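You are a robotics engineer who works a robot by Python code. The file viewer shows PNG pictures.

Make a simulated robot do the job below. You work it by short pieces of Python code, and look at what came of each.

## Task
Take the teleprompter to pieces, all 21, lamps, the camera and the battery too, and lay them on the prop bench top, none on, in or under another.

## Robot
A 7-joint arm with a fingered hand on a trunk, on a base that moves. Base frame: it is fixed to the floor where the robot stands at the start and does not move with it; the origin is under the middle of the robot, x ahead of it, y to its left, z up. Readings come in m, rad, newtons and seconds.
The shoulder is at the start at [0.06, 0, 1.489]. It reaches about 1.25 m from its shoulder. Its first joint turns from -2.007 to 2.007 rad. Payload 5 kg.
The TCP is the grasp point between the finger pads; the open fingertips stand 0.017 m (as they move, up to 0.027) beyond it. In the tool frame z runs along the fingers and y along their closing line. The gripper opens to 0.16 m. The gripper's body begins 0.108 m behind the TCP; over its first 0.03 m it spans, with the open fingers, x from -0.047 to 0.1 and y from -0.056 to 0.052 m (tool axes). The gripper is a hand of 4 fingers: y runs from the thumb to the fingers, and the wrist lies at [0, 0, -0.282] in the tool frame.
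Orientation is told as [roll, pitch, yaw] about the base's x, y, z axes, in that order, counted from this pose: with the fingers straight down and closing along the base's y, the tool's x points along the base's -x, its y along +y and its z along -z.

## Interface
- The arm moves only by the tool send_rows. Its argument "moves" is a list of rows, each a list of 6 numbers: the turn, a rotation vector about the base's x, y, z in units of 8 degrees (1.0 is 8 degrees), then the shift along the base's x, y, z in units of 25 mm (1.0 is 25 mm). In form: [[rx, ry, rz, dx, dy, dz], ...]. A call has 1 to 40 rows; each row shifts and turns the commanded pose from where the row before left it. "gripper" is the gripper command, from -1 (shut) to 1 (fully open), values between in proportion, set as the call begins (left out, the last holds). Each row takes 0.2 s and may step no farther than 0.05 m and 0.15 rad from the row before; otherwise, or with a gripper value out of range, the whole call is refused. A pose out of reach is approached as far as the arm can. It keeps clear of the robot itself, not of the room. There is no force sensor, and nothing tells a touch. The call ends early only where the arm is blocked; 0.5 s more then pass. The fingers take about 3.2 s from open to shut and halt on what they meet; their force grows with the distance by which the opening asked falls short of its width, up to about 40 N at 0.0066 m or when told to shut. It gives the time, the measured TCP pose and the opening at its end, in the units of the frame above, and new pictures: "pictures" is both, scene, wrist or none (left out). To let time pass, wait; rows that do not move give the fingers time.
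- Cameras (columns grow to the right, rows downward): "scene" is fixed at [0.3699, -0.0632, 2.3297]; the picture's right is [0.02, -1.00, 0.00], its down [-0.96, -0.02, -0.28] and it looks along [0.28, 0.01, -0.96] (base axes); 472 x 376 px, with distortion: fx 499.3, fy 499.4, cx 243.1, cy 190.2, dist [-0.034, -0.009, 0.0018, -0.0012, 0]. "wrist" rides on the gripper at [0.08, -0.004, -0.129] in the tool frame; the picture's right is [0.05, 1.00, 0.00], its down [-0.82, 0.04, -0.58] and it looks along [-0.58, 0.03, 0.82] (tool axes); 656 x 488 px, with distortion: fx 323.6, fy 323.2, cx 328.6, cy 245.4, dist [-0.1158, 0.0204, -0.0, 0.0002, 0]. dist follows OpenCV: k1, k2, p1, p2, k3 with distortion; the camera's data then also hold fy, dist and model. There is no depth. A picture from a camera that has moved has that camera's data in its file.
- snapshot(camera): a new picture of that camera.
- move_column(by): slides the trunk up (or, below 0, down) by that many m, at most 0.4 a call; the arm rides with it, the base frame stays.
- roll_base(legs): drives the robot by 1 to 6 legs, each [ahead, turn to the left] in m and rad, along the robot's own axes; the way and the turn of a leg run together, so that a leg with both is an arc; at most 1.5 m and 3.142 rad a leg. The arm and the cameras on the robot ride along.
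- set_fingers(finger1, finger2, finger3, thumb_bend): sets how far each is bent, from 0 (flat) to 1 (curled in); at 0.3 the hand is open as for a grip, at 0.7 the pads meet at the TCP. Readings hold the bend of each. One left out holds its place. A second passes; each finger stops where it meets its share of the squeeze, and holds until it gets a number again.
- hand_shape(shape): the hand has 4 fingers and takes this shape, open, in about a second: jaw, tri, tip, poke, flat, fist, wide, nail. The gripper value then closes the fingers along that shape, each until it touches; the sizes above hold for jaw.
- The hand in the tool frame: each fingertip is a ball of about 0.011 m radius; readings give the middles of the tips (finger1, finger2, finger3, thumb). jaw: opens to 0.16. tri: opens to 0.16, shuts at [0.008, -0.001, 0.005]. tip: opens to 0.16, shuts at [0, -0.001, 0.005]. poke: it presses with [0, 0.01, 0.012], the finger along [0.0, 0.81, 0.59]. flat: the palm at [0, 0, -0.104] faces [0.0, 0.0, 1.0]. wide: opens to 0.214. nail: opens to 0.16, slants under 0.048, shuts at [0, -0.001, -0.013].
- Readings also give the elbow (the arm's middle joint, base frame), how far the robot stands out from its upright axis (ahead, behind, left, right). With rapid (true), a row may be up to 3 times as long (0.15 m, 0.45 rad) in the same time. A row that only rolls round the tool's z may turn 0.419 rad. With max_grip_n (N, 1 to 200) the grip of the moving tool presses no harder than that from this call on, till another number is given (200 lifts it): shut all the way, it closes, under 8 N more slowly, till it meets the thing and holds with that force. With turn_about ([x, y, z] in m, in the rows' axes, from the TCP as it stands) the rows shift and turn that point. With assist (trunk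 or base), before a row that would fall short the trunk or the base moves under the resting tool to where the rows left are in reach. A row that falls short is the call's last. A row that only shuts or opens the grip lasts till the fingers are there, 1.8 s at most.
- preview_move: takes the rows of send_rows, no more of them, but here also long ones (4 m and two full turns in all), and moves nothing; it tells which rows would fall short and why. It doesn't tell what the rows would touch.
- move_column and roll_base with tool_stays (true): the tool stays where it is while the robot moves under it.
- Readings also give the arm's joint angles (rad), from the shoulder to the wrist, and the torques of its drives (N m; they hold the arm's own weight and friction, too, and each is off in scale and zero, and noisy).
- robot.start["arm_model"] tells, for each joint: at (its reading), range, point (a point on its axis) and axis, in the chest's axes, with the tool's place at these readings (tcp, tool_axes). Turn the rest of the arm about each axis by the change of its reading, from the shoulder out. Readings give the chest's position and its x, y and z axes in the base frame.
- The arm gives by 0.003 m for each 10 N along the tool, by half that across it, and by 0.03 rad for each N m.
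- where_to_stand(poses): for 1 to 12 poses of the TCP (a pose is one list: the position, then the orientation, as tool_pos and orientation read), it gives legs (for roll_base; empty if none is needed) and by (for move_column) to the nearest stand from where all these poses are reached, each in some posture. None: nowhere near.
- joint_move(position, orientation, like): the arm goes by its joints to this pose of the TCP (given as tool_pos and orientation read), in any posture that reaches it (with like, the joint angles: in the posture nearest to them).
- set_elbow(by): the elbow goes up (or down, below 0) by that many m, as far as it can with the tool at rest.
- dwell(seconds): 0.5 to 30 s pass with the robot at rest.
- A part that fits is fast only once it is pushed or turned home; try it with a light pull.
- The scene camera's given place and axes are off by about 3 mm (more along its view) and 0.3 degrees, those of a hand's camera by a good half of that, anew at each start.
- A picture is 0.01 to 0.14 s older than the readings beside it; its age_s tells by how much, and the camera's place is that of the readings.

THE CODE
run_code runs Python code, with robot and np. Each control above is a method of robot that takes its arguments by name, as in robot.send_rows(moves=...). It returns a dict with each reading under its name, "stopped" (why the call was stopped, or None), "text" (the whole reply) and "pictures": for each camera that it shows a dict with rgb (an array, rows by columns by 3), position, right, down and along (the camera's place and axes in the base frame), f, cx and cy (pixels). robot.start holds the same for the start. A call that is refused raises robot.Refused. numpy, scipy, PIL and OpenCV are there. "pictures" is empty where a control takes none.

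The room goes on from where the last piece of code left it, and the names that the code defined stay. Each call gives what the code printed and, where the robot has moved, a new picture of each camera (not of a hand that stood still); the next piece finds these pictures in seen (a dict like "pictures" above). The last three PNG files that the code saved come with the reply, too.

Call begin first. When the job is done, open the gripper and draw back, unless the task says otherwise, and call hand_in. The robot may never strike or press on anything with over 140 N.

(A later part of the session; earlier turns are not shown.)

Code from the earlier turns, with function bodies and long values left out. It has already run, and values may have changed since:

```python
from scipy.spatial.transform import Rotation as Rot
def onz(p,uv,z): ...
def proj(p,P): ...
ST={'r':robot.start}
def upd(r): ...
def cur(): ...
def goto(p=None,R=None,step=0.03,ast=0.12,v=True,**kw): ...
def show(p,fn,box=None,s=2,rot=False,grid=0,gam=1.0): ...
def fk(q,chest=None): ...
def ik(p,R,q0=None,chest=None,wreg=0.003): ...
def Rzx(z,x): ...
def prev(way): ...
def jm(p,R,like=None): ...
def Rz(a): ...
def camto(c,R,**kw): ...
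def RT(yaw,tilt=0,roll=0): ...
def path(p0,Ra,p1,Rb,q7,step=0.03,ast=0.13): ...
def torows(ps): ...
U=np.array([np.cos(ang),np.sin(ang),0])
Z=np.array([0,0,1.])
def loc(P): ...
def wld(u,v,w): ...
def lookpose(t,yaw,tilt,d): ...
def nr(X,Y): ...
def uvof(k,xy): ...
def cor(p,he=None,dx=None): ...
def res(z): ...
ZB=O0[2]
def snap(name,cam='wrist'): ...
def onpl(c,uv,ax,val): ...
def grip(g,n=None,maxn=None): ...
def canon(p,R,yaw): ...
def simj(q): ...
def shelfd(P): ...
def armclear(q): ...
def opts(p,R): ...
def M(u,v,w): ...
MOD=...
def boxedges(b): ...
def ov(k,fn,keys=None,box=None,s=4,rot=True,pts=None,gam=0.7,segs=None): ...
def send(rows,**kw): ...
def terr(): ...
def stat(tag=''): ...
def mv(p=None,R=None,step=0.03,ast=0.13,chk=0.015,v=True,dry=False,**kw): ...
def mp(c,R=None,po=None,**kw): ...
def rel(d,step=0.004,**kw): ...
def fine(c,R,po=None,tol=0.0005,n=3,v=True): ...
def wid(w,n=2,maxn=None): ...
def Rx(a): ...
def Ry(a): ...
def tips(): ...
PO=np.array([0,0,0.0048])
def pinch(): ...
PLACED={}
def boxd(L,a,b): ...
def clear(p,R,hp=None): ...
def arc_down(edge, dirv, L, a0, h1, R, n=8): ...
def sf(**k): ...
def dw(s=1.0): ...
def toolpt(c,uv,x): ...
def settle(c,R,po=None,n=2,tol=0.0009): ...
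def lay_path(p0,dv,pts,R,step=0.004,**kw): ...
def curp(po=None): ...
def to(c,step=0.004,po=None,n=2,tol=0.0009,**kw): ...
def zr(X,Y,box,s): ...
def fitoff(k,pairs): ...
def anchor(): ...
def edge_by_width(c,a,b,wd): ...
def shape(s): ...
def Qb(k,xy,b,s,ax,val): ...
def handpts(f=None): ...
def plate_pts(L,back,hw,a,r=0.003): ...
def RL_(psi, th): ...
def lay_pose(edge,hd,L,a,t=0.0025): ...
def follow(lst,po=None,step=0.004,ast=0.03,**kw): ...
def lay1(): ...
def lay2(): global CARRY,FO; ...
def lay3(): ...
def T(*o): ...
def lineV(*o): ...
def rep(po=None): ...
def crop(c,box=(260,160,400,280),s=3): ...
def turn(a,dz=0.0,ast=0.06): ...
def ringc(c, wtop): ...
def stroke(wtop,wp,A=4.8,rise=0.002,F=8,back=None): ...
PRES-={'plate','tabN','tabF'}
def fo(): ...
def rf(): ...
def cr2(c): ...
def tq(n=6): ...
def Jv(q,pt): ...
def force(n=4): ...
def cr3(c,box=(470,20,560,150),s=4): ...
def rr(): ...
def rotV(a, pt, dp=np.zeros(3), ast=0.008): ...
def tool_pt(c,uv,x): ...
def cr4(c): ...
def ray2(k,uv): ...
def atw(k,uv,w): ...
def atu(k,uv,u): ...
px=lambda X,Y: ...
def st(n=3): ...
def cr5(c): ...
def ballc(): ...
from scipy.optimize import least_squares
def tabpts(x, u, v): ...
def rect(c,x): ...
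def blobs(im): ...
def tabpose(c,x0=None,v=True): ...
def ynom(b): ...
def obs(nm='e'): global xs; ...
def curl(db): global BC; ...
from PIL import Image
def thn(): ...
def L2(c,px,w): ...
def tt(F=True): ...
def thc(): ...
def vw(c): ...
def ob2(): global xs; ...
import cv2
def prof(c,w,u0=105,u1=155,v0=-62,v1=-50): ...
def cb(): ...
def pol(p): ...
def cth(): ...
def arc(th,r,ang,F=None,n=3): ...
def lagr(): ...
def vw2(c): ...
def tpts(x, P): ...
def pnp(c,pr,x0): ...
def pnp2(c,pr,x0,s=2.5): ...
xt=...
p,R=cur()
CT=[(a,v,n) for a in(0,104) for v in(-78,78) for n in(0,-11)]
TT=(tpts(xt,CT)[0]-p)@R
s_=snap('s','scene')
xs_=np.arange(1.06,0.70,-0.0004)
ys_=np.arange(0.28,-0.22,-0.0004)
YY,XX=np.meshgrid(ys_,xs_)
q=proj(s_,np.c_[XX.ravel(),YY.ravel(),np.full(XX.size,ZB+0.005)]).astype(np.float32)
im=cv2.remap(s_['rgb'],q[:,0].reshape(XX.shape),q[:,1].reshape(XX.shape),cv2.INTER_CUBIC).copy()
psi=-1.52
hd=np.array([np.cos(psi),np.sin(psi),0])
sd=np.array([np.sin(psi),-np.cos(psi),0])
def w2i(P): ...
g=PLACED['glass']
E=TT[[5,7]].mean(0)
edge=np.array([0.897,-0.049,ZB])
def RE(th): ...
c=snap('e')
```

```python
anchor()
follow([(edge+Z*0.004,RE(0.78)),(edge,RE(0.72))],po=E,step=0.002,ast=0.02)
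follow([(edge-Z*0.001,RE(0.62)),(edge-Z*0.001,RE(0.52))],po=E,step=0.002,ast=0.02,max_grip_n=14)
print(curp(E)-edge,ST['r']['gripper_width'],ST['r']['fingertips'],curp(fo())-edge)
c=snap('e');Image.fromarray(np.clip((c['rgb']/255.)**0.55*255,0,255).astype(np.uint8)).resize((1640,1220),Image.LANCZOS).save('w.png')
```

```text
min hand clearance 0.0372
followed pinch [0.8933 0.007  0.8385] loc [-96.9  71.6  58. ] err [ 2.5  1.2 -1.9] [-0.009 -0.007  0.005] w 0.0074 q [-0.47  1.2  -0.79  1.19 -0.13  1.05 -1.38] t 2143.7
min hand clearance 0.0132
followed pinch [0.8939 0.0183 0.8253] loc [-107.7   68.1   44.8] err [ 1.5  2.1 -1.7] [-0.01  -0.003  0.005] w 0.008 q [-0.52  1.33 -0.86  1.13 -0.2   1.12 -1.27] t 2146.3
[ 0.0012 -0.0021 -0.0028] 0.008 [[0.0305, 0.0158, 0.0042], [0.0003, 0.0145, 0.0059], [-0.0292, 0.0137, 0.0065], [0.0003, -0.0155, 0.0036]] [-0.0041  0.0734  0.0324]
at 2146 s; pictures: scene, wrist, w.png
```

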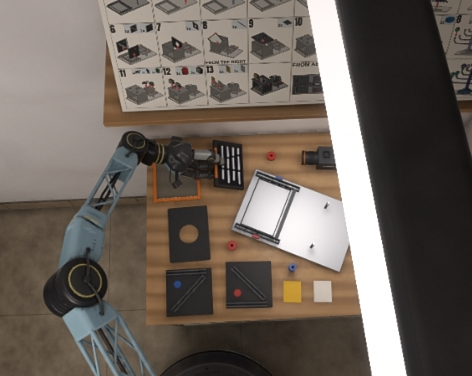

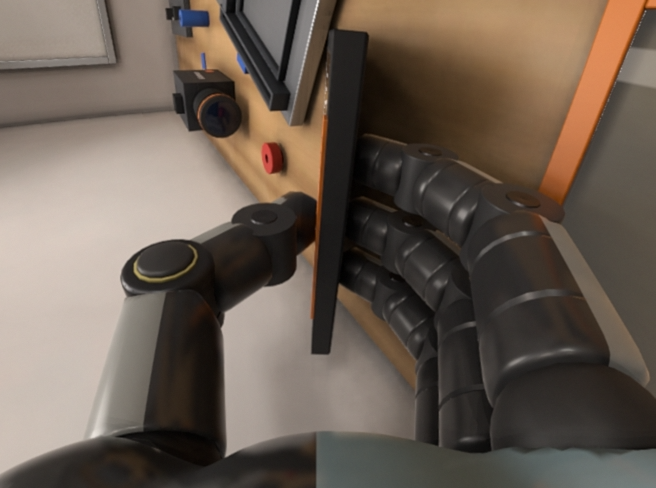

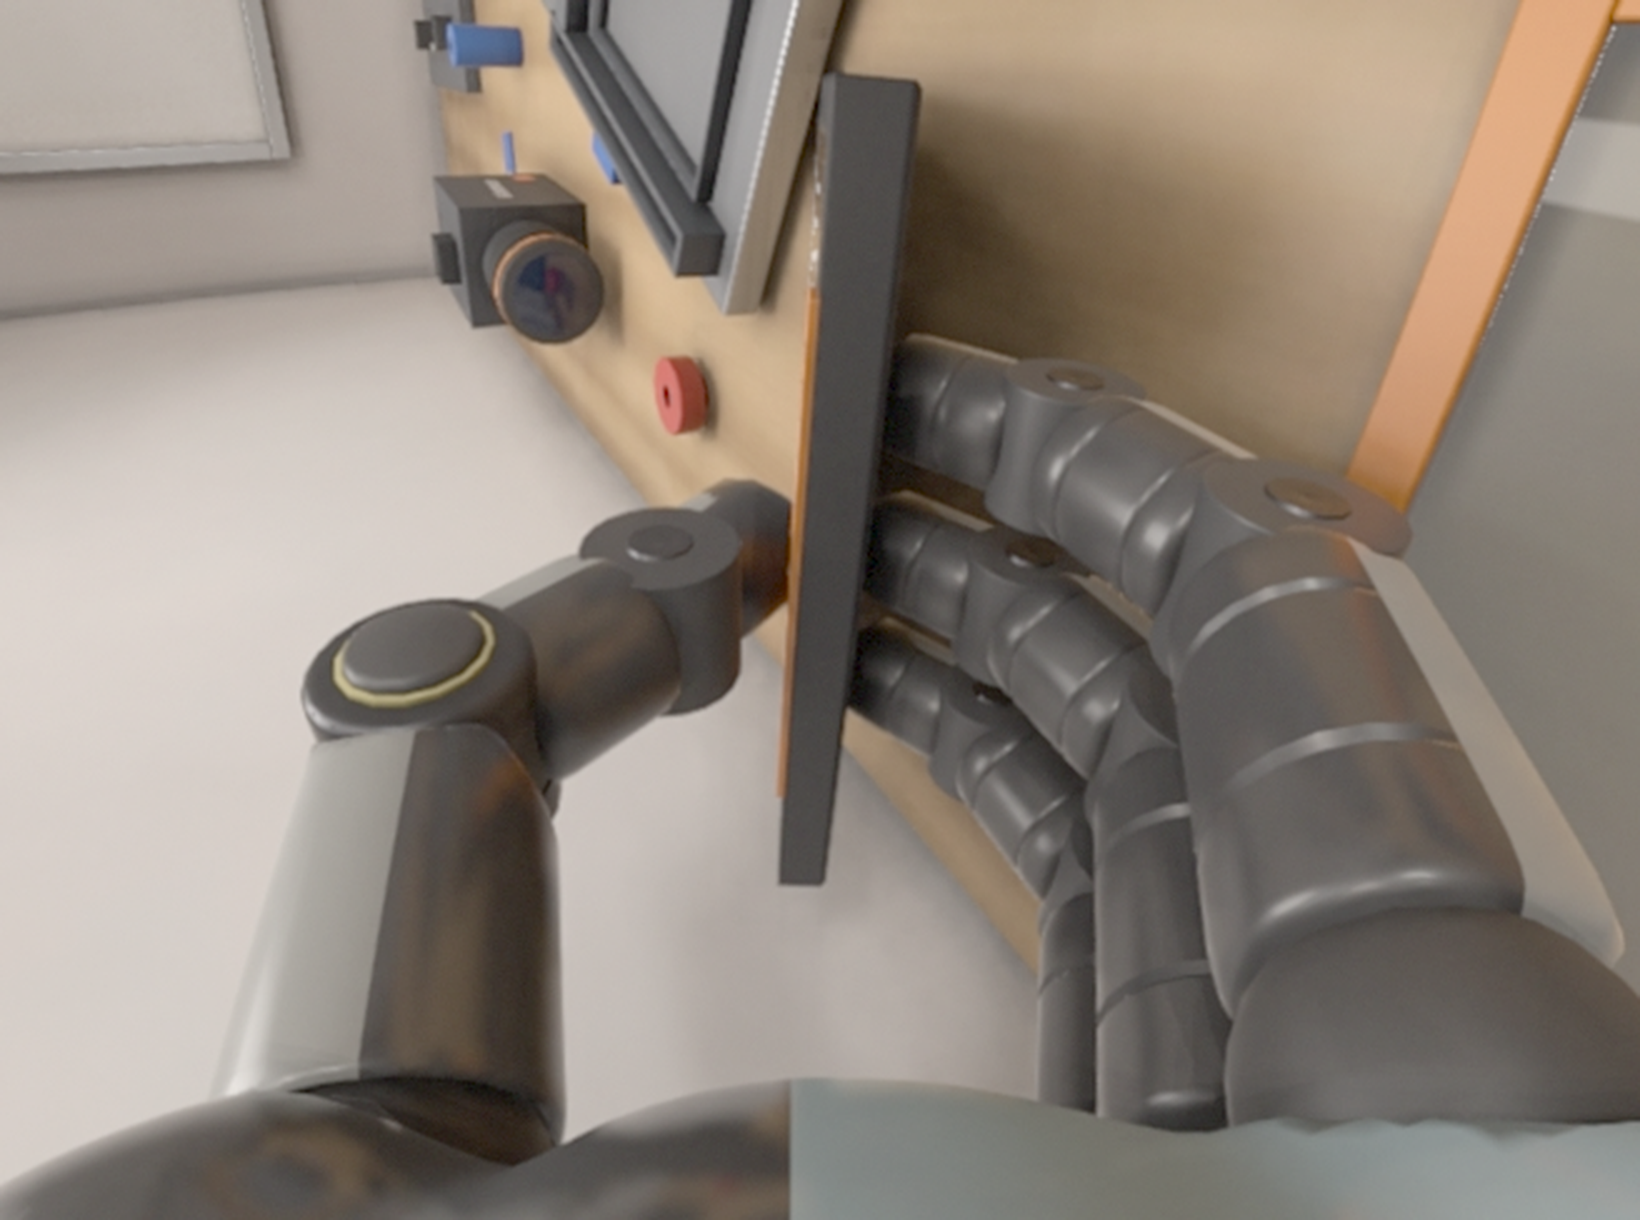

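```python
CARRY=[];sf(thumb_bend=0.5);dw(0.5);FO=fo();anchor();print(FO)
def bp(d,w): return edge-hd*d/1000+Z*w/1000
follow([(bp(77,26),RL_(psi,0.68)),(bp(82,17),RL_(psi,0.88))],po=FO,step=0.002,ast=0.025)
sf(thumb_bend=0.3);dw(1.5);print(curp(fo())-edge,ST['r']['fingertips'])
c=snap('e');Image.fromarray(np.clip((c['rgb']/255.)**0.55*255,0,255).astype(np.uint8)).resize((1640,1220),Image.LANCZOS).save('w.png')
```

```text
sf {'thumb_bend': 0.5} w 0.0478 [0.68, 0.68, 0.68, 0.58] [[0.0302, 0.0157, 0.006], [0.0003, 0.0145, 0.0059], [-0.0292, 0.0137, 0.0065], [-0.0004, -0.0392, 0.0053]]
[0.0004 0.0146 0.0061]
min hand clearance 0.0059
followed pinch [0.8955 0.0089 0.8189] loc [-99.5  73.   38.4] err [-0.   1.   0.1] [-0.007 -0.007  0.004] w 0.0592 q [-0.41  1.17 -0.7   1.2  -0.06  1.   -1.39] t 2151.5
sf {'thumb_bend': 0.3} w 0.0626 [0.68, 0.68, 0.68, 0.54] [[0.0311, 0.0151, 0.0052], [0.0003, 0.0145, 0.0059], [-0.0292, 0.0137, 0.0065], [0.0001, -0.0563, 0.0085]]
[-0.0037  0.0815  0.0176] [[0.0311, 0.0151, 0.0052], [0.0003, 0.0145, 0.0059], [-0.0292, 0.0137, 0.0065], [0.0002, -0.0701, 0.0093]]
at 2154 s; pictures: scene, wrist, w.png
```

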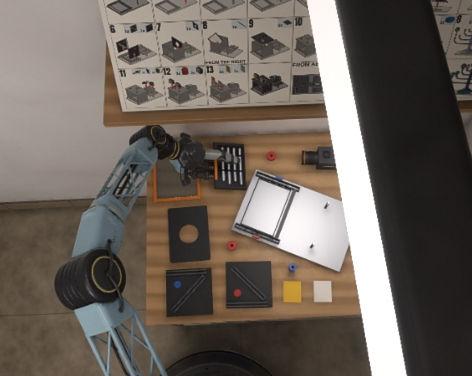

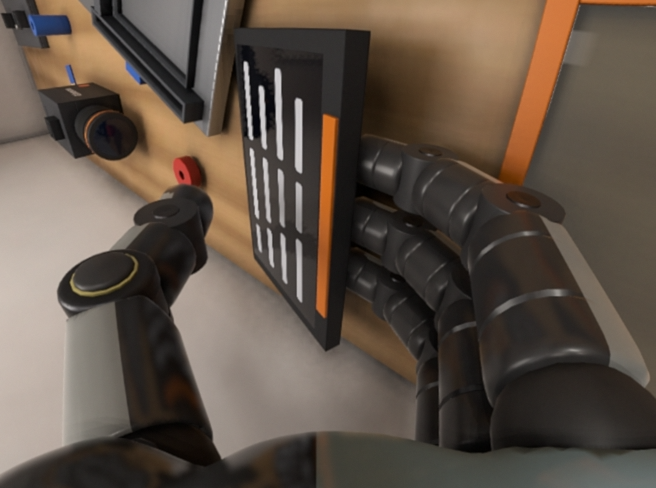

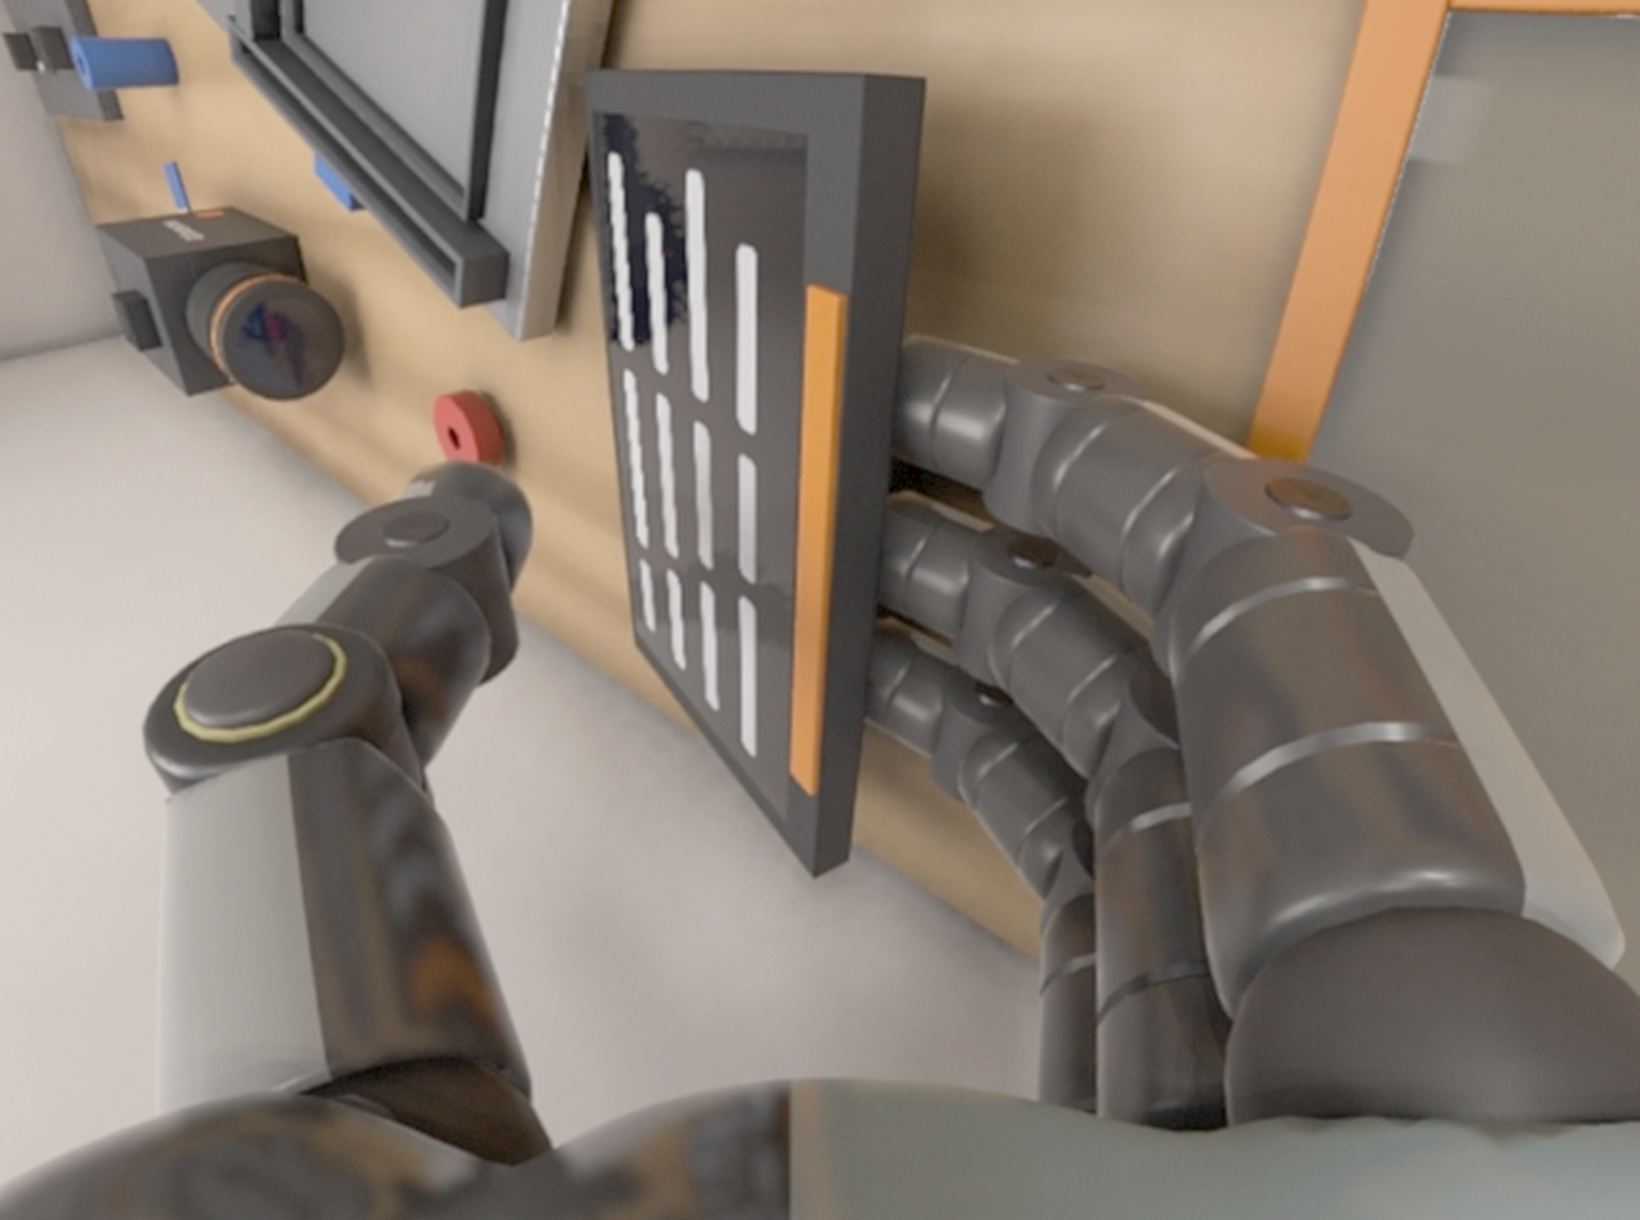

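```python
def tabw(c,pr,x0):
    # world pose of the tablet: far bottom edge middle x,y,z(mm), tilt, heading
    def pts(x,P):
        h=np.array([np.cos(x[4]),np.sin(x[4]),0]);s=np.array([np.sin(x[4]),-np.cos(x[4]),0]);d=h*np.cos(x[3])-Z*np.sin(x[3]);n=h*np.sin(x[3])+Z*np.cos(x[3]);P=np.array(P,float)
        return (x[:3]+(P[:,:1]-104)*d-P[:,1:2]*s+(P[:,2:]+11)*n)/1000+Z*ZB
    P=[p for p,_ in pr];q=np.array([((a+.5)/2.5-.5,(b+.5)/2.5-.5) for _,(a,b) in pr])
    s=least_squares(lambda x:(proj(c,pts(x,P))-q).ravel(),x0,x_scale=[1,1,1,.01,.01]);x=s.x
    print('rms %.2f'%np.sqrt(np.mean(s.fun**2)),np.round(x,3),'near edge',np.round(pts(x,[(0,0,-11)])[0]-Z*ZB,4));return x
xw=tabw(c,[((0,-78,0),(863,74)),((0,-78,-11),(926,79)),((0,78,0),(814,879)),((0,78,-11),(849,857)),((104,-78,0),(585,71)),((104,78,0),(635,640))],[897,-49,0,0.3,psi])
anchor()
follow([(bp(88,15),RL_(psi,1.05)),(bp(96,14),RL_(psi,1.25))],po=FO,step=0.002,ast=0.025);print(curp(fo())-edge)
c=snap('e');Image.fromarray(np.clip((c['rgb']/255.)**0.55*255,0,255).astype(np.uint8)).resize((1640,1220),Image.LANCZOS).save('w.png')
```

```text
rms 0.65 [898.08  -61.553  -2.387   0.299  -1.506] near edge [0.8916 0.0376 0.0283]
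min hand clearance 0.0034
followed pinch [ 0.8948 -0.0034  0.8131] loc [-87.8  76.7  32.6] err [-0.7 -0.7 -0. ] [ 0.    -0.003  0.005] w 0.1012 q [-0.22  1.04 -0.5   1.24  0.12  0.94 -1.6 ] t 2158.0
[-0.0056  0.0967  0.0142]
at 2158 s; pictures: scene, wrist, w.png
```

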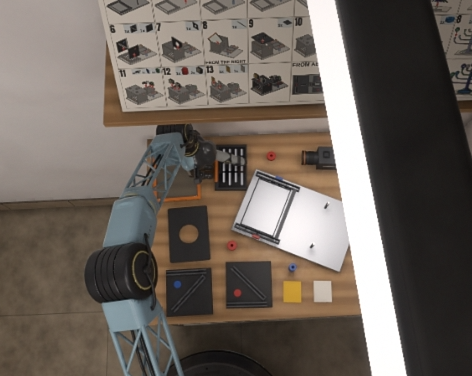

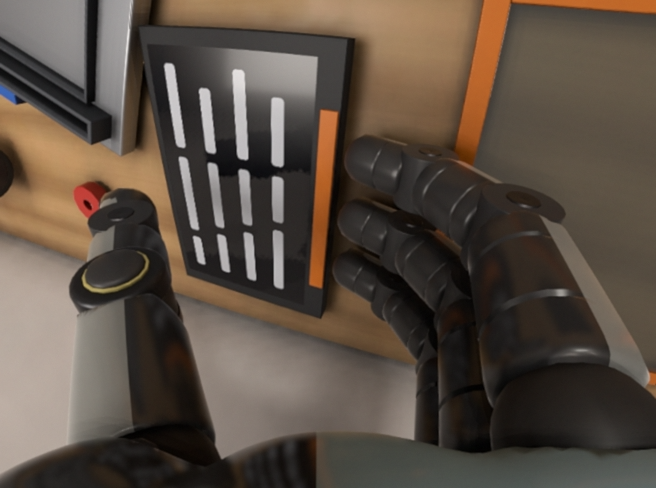

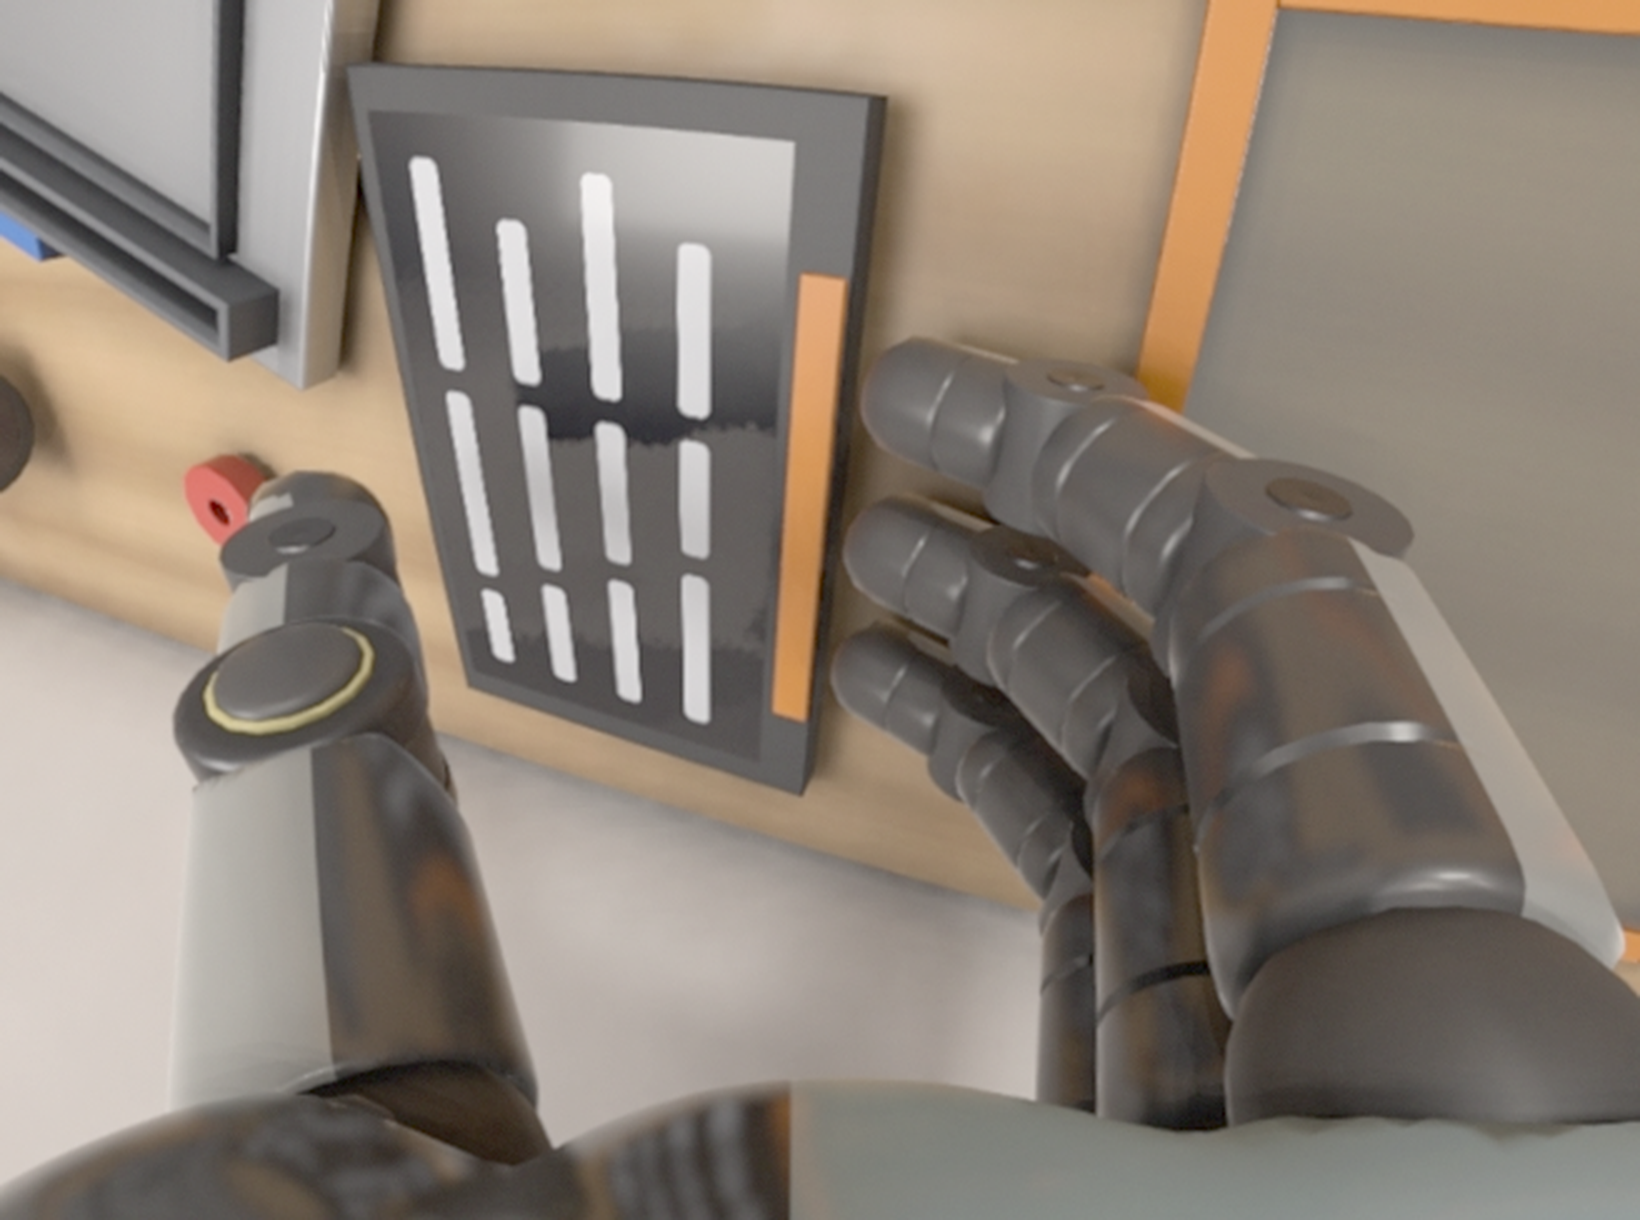

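```python
xw=tabw(c,[((0,-78,0),(867,95)),((0,-78,-11),(887,97)),((0,78,0),(803,795)),((104,-78,0),(346,65)),((104,78,0),(468,686))],xw)
rel(-hd*0.008+Z*0.03,step=0.008,v=False);rel(Z*0.06,step=0.02,v=False);anchor();shape('jaw')
mp(np.array([0.87,-0.04,ZB+0.10]),RL_(psi,1.57),step=0.015,ast=0.06);dw(0.5)
c=snap('e');Image.fromarray(np.clip((c['rgb']/255.)**0.65*255,0,255).astype(np.uint8)).resize((1640,1220),Image.LANCZOS).save('w.png')
```

```text
rms 0.30 [897.783 -69.951  -1.868   0.004  -1.544] near edge [ 0.895   0.034  -0.0015]
 pinch [ 0.872  -0.0435  0.8776] loc [-42.2  69.6  97.1] err [ 2.3  3.  -2. ] [0.    0.002 0.011] w 0.1597 q [ 0.06  0.87 -0.34  1.29  0.3   1.03 -1.92] t 2163.7
at 2164 s; pictures: scene, wrist, w.png
```

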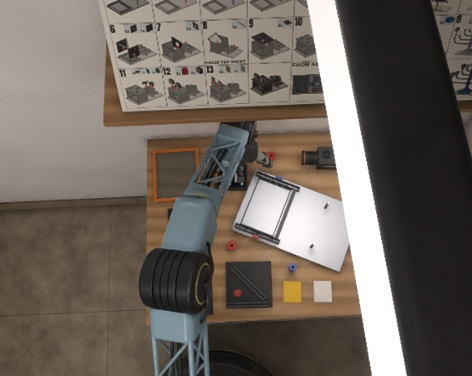

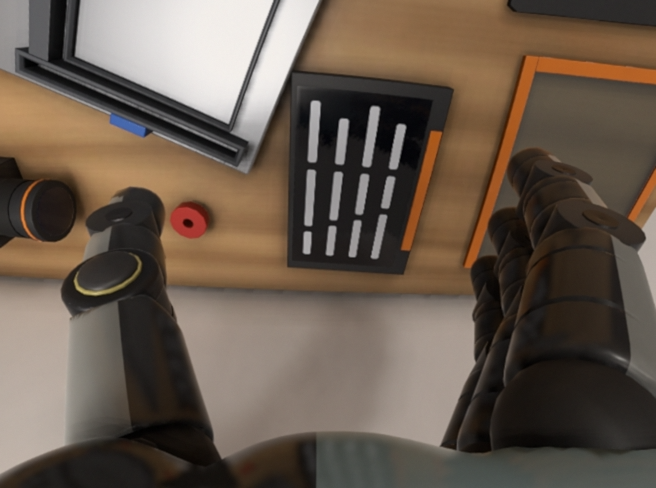

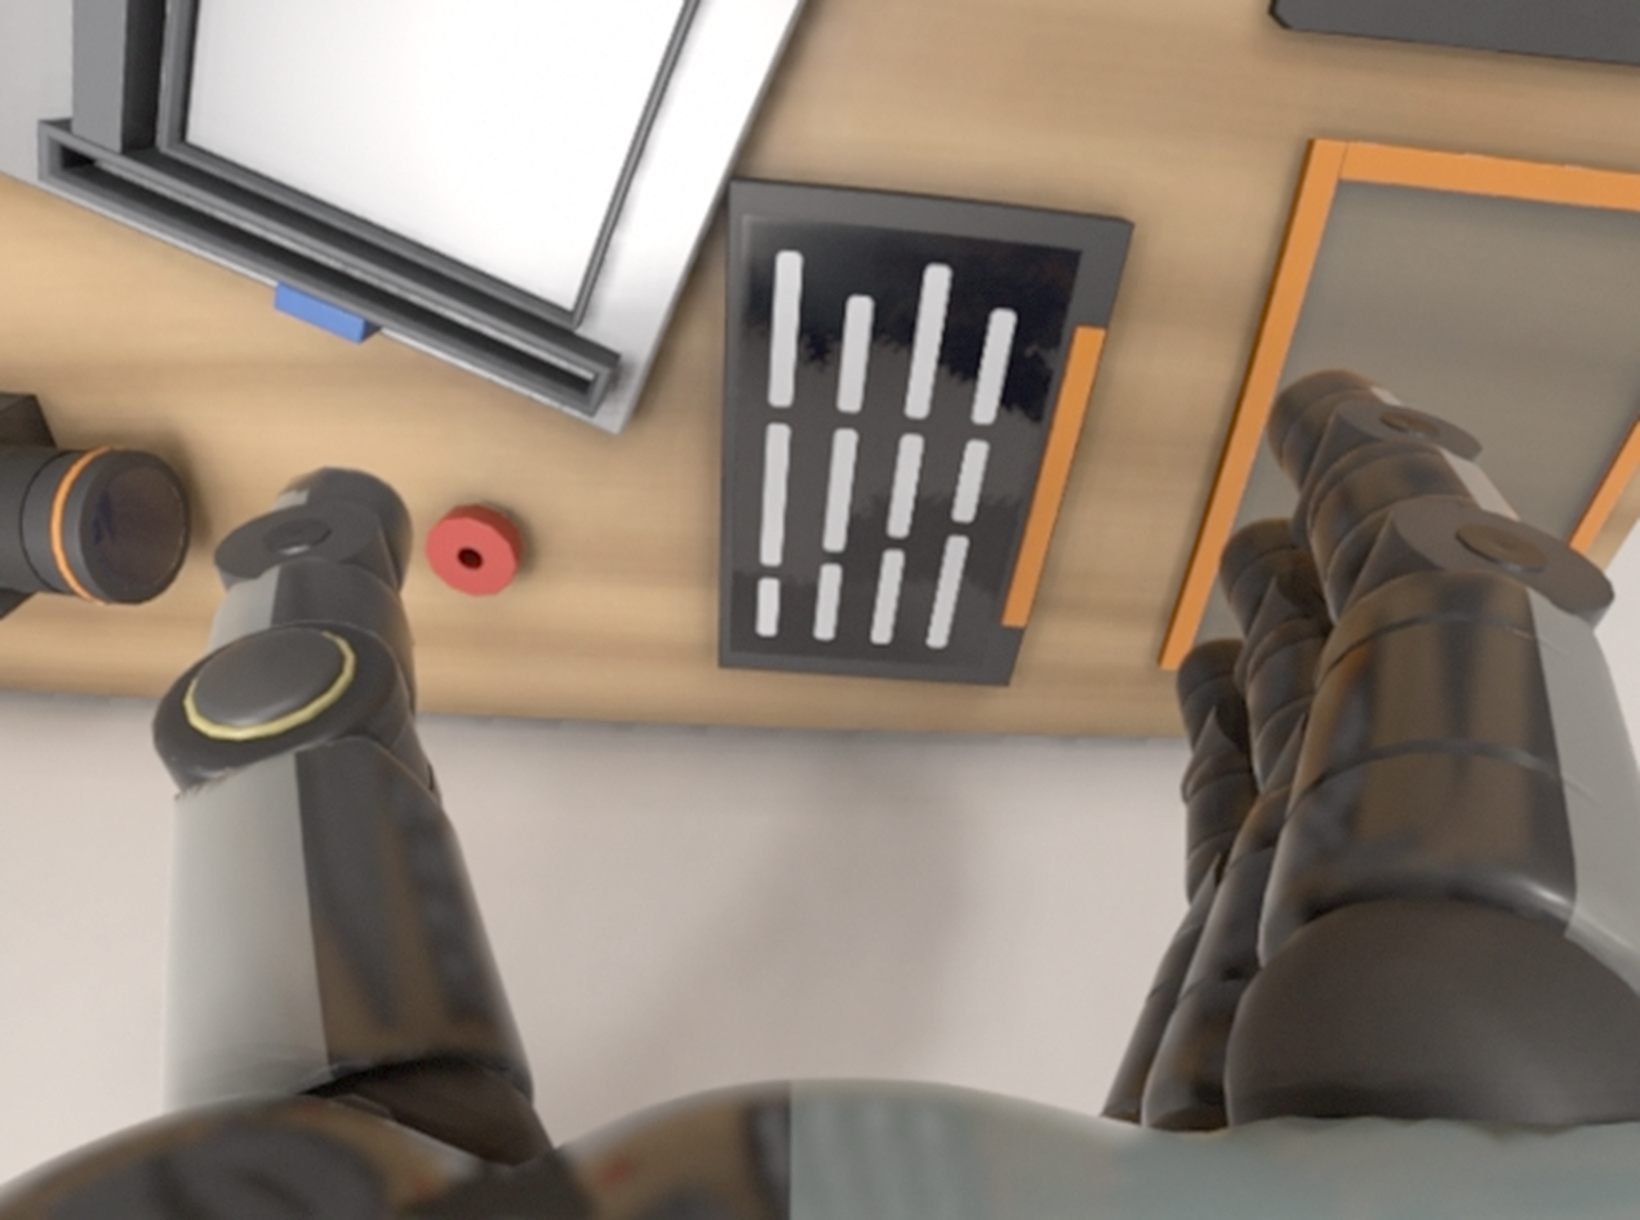

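```python
xw=tabw(c,[((0,-78,0),(1133,219)),((0,78,0),(1008,685)),((104,-78,0),(730,180)),((104,78,0),(720,666))],xw)
print('base corner',onz(c,(617/2.5,434/2.5),ZB+0.014),'glass',onz(c,(1312/2.5,139/2.5),ZB+0.005),onz(c,(1160/2.5,668/2.5),ZB+0.005))
wid(0.110,3,40);dw(1.5);print(ST['r']['fingertips'])
Rg=RL_(-1.545,1.5708);g0=np.array([0.917,-0.018,ZB])
mp(g0+Z*0.05,Rg,step=0.012,ast=0.04,chk=0.005);dw(0.4)
print(np.round(cur()[0]+np.array(ST['r']['fingertips'])@cur()[1].T,4))
for z in (0.03,0.016): print(z,clear(g0+Z*z-Rg@PO,Rg))
c=snap('e');Image.fromarray(np.clip((c['rgb']/255.)**0.65*255,0,255).astype(np.uint8)).resize((1640,1220),Image.LANCZOS).save('w.png')
```

```text
rms 0.46 [896.316 -69.659  -1.727  -0.003  -1.544] near edge [ 0.8935  0.0343 -0.002 ]
base corner [ 0.8883 -0.0996  0.7945] glass [0.7888 0.0749 0.7855] [0.9619 0.0926 0.7855]
[[0.0301, 0.0653, 0.0058], [0.0006, 0.0652, 0.0075], [-0.03, 0.065, 0.0068], [-0.0002, -0.0684, 0.0043]]
 pinch [ 0.9168 -0.0222  0.829 ] loc [-77.9 103.9  48.5] err [ 3.7  1.4 -0.4] [-0.003 -0.     0.006] w 0.1067 q [ 0.06  1.01 -0.32  1.12  0.31  1.06 -1.84] t 2169.6
Traceback (most recent call last):
  File "code273", line 5, in <module>
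    mp(g0+Z*0.05,Rg,step=0.012,ast=0.04,chk=0.005);dw(0.4)
                                                   ~~^^^^^
  File "code42", line 2, in dw
    def dw(s=1.0): return upd(robot.dwell(seconds=s))
                              ~~~~~~~~~~~^^^^^^^^^^^
Refused: 0.4 is not a number from 0.5 to 30
at 2170 s; pictures: scene, wrist
```

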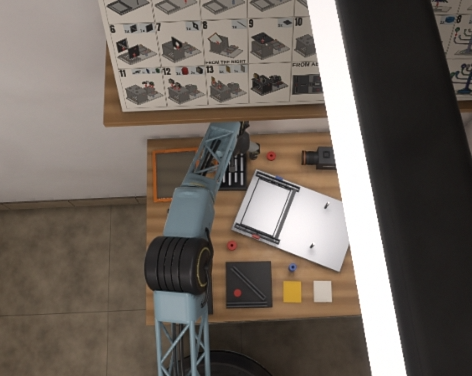

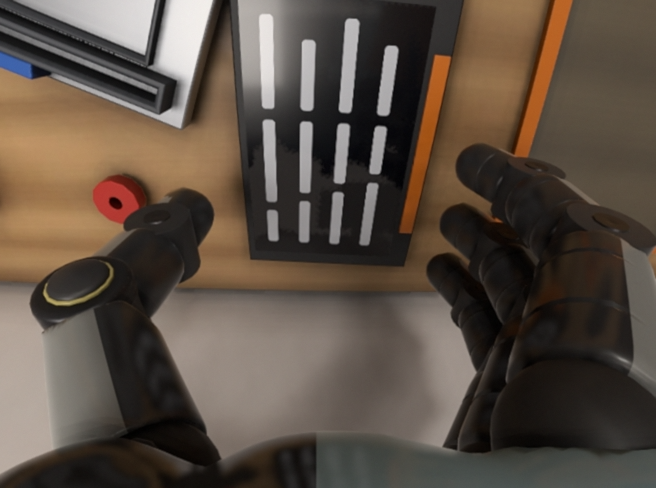

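```python
def wt(): return np.round(cur()[0]+np.array(ST['r']['fingertips'])@cur()[1].T-Z*ZB,4)
dw(0.5);anchor();print(wt())
g0=np.array([0.917,-0.0165,ZB])
for z in (0.03,0.016): print(z,{k:round(float(v),3) for k,v in clear(g0+Z*z-Rg@PO,Rg).items()})
mp(g0+Z*0.032,Rg,step=0.004,chk=None);dw(0.5);print(wt())
c=snap('e');Image.fromarray(np.clip((c['rgb']/255.)**0.65*255,0,255).astype(np.uint8)).resize((1640,1220),Image.LANCZOS).save('w.png')
```

```text
[[ 0.885   0.0423  0.0485]
 [ 0.9145  0.0432  0.0468]
 [ 0.9451  0.0439  0.0474]
 [ 0.9196 -0.0904  0.0498]]
0.03 {'tp': 0.021, 'placed': 0.025, 'shelf': 0.229, 'wall': 0.032, 'rwall': 0.676, 'bench': 0.017}
0.016 {'tp': 0.016, 'placed': 0.018, 'shelf': 0.243, 'wall': 0.032, 'rwall': 0.676, 'bench': 0.003}
 pinch [ 0.9171 -0.0165  0.8105] loc [-83.4 102.2  30. ] err [-0.3  0.2 -0.9] [-0.001  0.001  0.006] w 0.1067 q [ 0.04  1.03 -0.33  1.13  0.33  1.03 -1.85] t 2171.5
[[ 0.8853  0.0485  0.0299]
 [ 0.9148  0.0494  0.0282]
 [ 0.9454  0.0501  0.0288]
 [ 0.9199 -0.0842  0.0312]]
at 2172 s; pictures: scene, wrist, w.png
```

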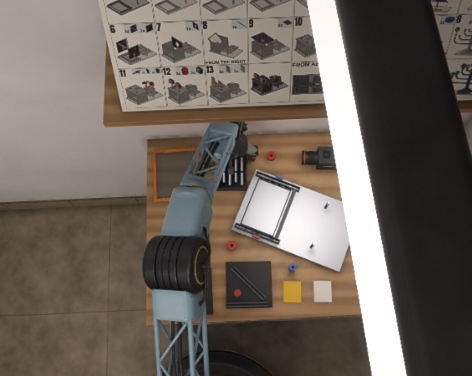

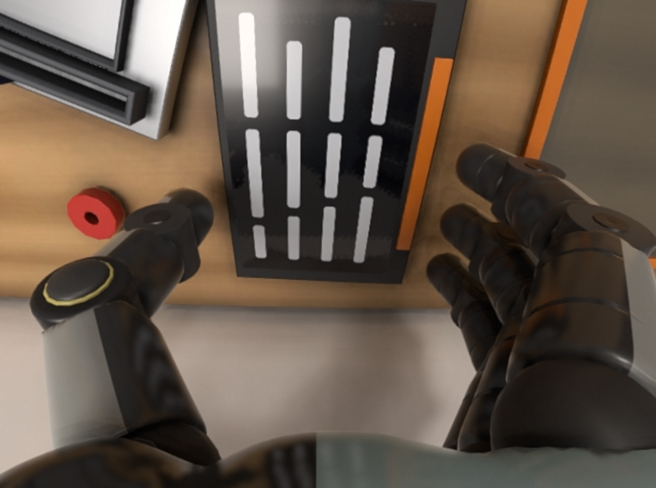

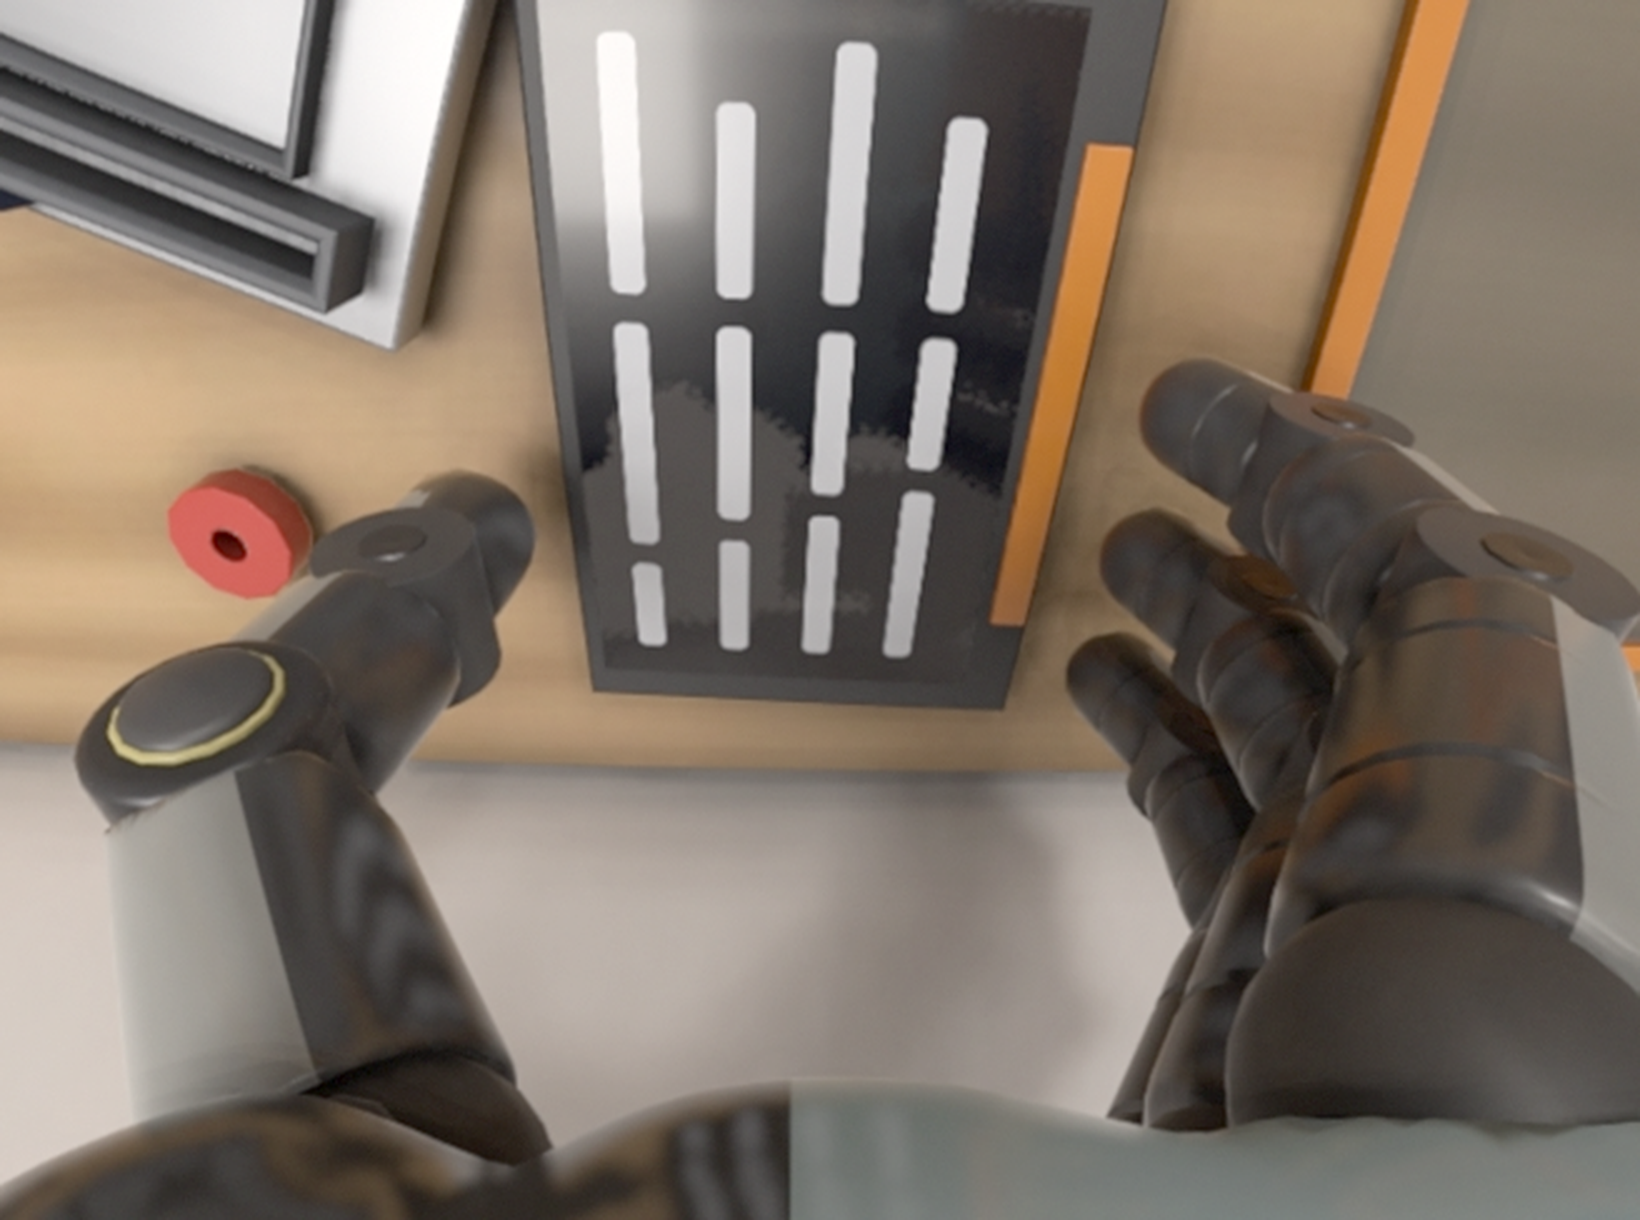

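```python
mp(g0+np.array([0,-0.001,0.0155]),Rg,step=0.003,chk=None);print(wt())
grip(-1,3,10);dw(1.5);print(ST['r']['gripper_width'],wt())
rel(np.array([0,0.022,0]),step=0.002);print(ST['r']['gripper_width'],wt())
w_=ST['r']['gripper_width'];wid(w_+0.006,3);dw(1.0);print(ST['r']['gripper_width'])
rel(Z*0.02,step=0.004,v=False);rel(Z*0.06+np.array([-0.03,0,0]),step=0.015,v=False);dw(0.5)
c=snap('e');Image.fromarray(np.clip((c['rgb']/255.)**0.65*255,0,255).astype(np.uint8)).resize((1640,1220),Image.LANCZOS).save('w.png')
```

```text
pinch [ 0.9177 -0.0158  0.7944] loc [-84.3 102.5  13.9] err [-2.1  0.2 -0.5] [-0.001  0.001  0.006] w 0.1067 q [ 0.05  1.04 -0.32  1.13  0.33  1.02 -1.85] t 2173.5
[[ 0.8857  0.0487  0.0141]
 [ 0.9152  0.0496  0.0124]
 [ 0.9458  0.0503  0.013 ]
 [ 0.9203 -0.084   0.0154]]
0.0969 [[ 0.8864  0.0424  0.0138]
 [ 0.9166  0.0447  0.0142]
 [ 0.9458  0.0442  0.0142]
 [ 0.9205 -0.0778  0.0156]]
 pinch [0.9176 0.0051 0.7958] loc [-103.8   95.    15.3] err [-0.6 -0.   0.1] [ 0.002 -0.002  0.007] w 0.0956 q [ 0.02  1.04 -0.32  1.14  0.32  1.01 -1.82] t 2179.1
0.0956 [[ 0.8855  0.0616  0.0146]
 [ 0.9155  0.0645  0.0144]
 [ 0.9449  0.0649  0.0147]
 [ 0.9198 -0.0571  0.0162]]
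0.1006
at 2185 s; pictures: scene, wrist, w.png
```

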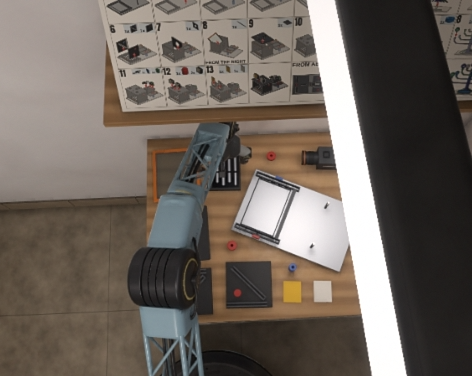

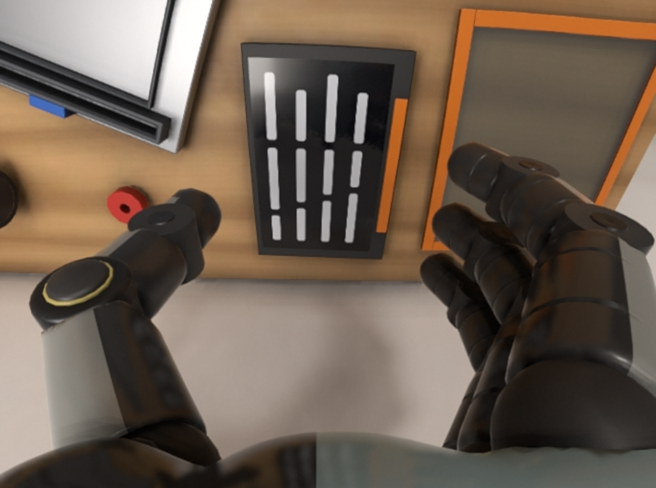

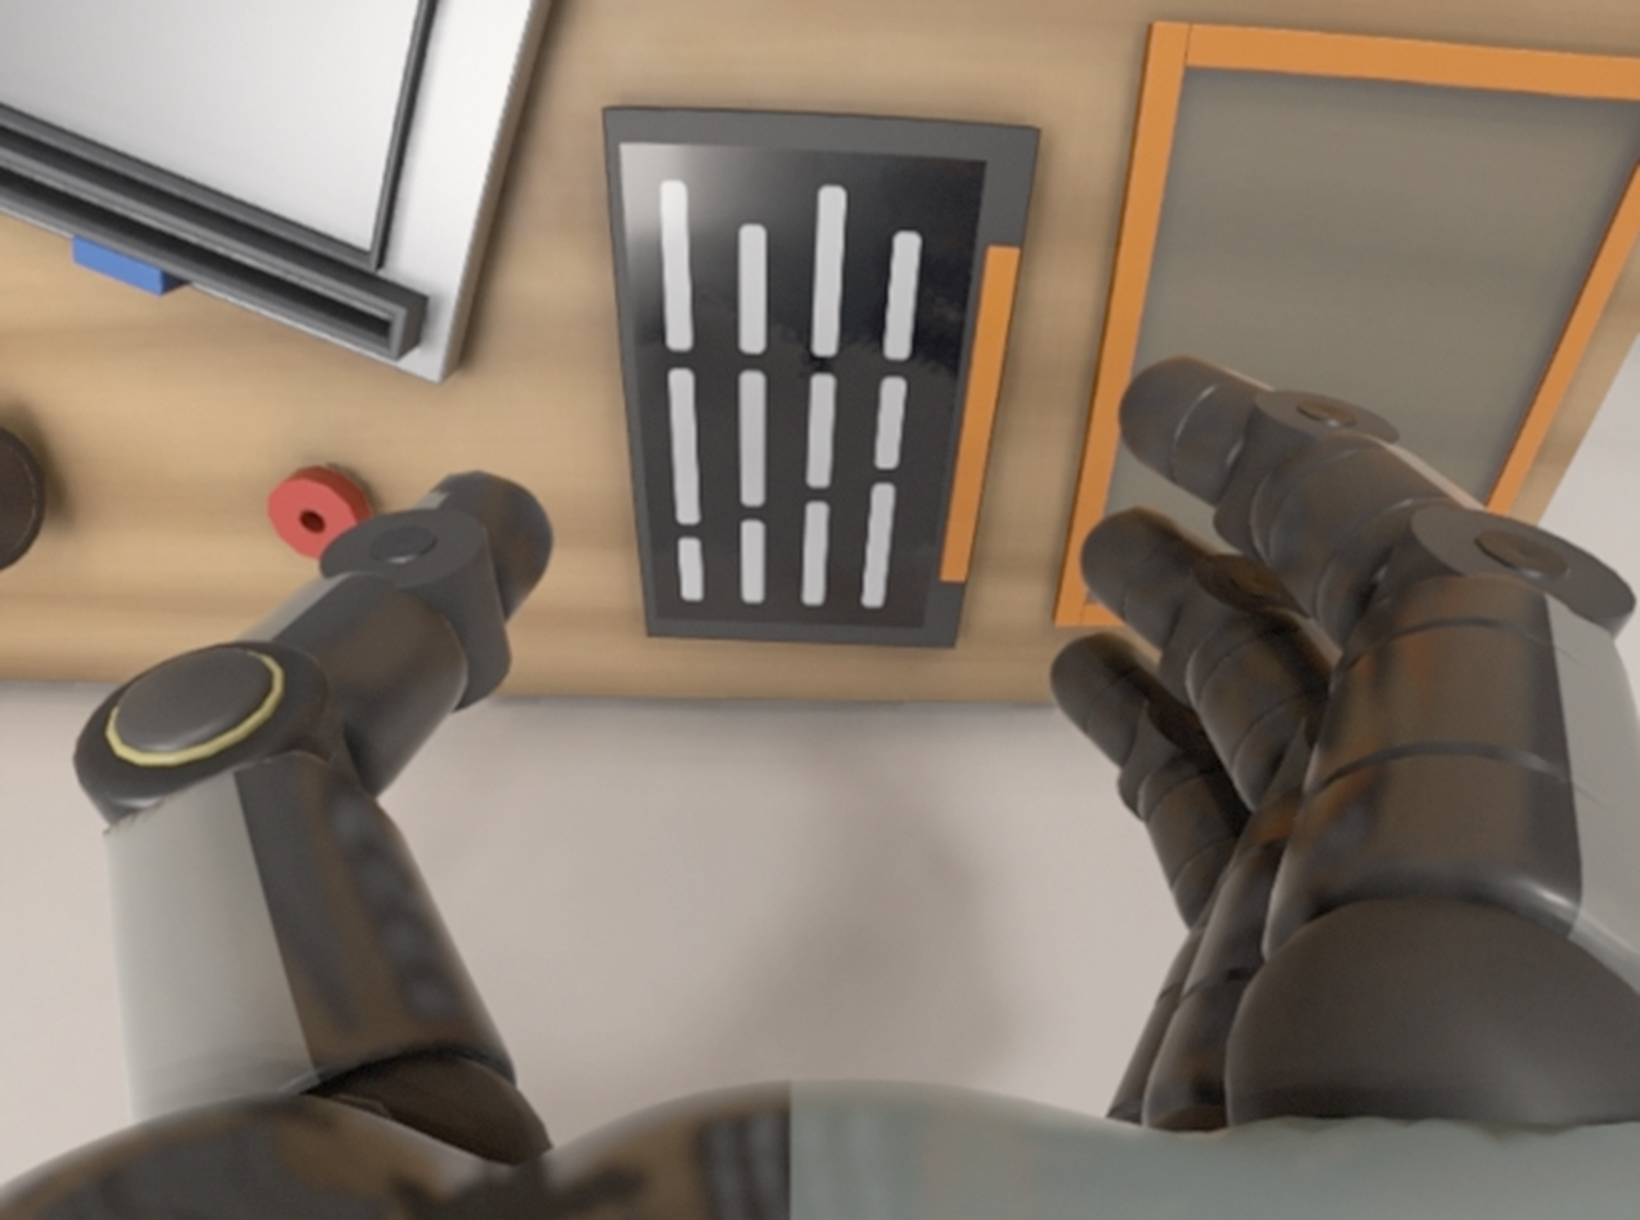

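```python
PLACED['tablet']=(0.815,0.977,-0.052,0.06,0.012);anchor()
wid(0.16,2,40)
mp(np.array([0.74,-0.10,ZB+0.20]),Rg,step=0.03)
Rv=Rot.from_rotvec([0,0.40,0]).as_matrix()@Rg
print(np.round(Rv@np.array([-0.58,0.03,0.82]),2))
mp(np.array([0.60,-0.44,ZB+0.24]),Rv,step=0.03,ast=0.08,dry=True)
mp(np.array([0.60,-0.44,ZB+0.24]),Rv,step=0.03,ast=0.08);dw(0.7)
c=snap('v1');Image.fromarray(np.clip((c['rgb']/255.)**0.7*255,0,255).astype(np.uint8)).resize((1968,1464),Image.LANCZOS).save('w.png')
```

```text
pinch [ 0.7374 -0.1004  0.9776] loc [ 58.6 -36.3 197.1] err [ 1.3 -1.4 -2.5] [0.003 0.003 0.007] w 0.1597 q [ 0.07  0.55 -0.38  1.65  0.24  0.99 -1.99] t 2188.4
[ 0.21  0.04 -0.98]
{'tp': 0.135, 'placed': 0.181, 'shelf': 0.051, 'wall': 0.218, 'rwall': 0.207, 'bench': 0.19} 1.4886956098851546e-06
every row is in reach
 pinch [ 0.5981 -0.4396  1.0201] loc [425.2 -46.6 239.6] err [-0.1 -1.2  0.2] [0.003 0.008 0.005] w 0.1598 q [ 0.5   0.78 -0.51  1.24  0.08  1.49 -2.41] t 2191.4
at 2192 s; pictures: scene, wrist, w.png
```

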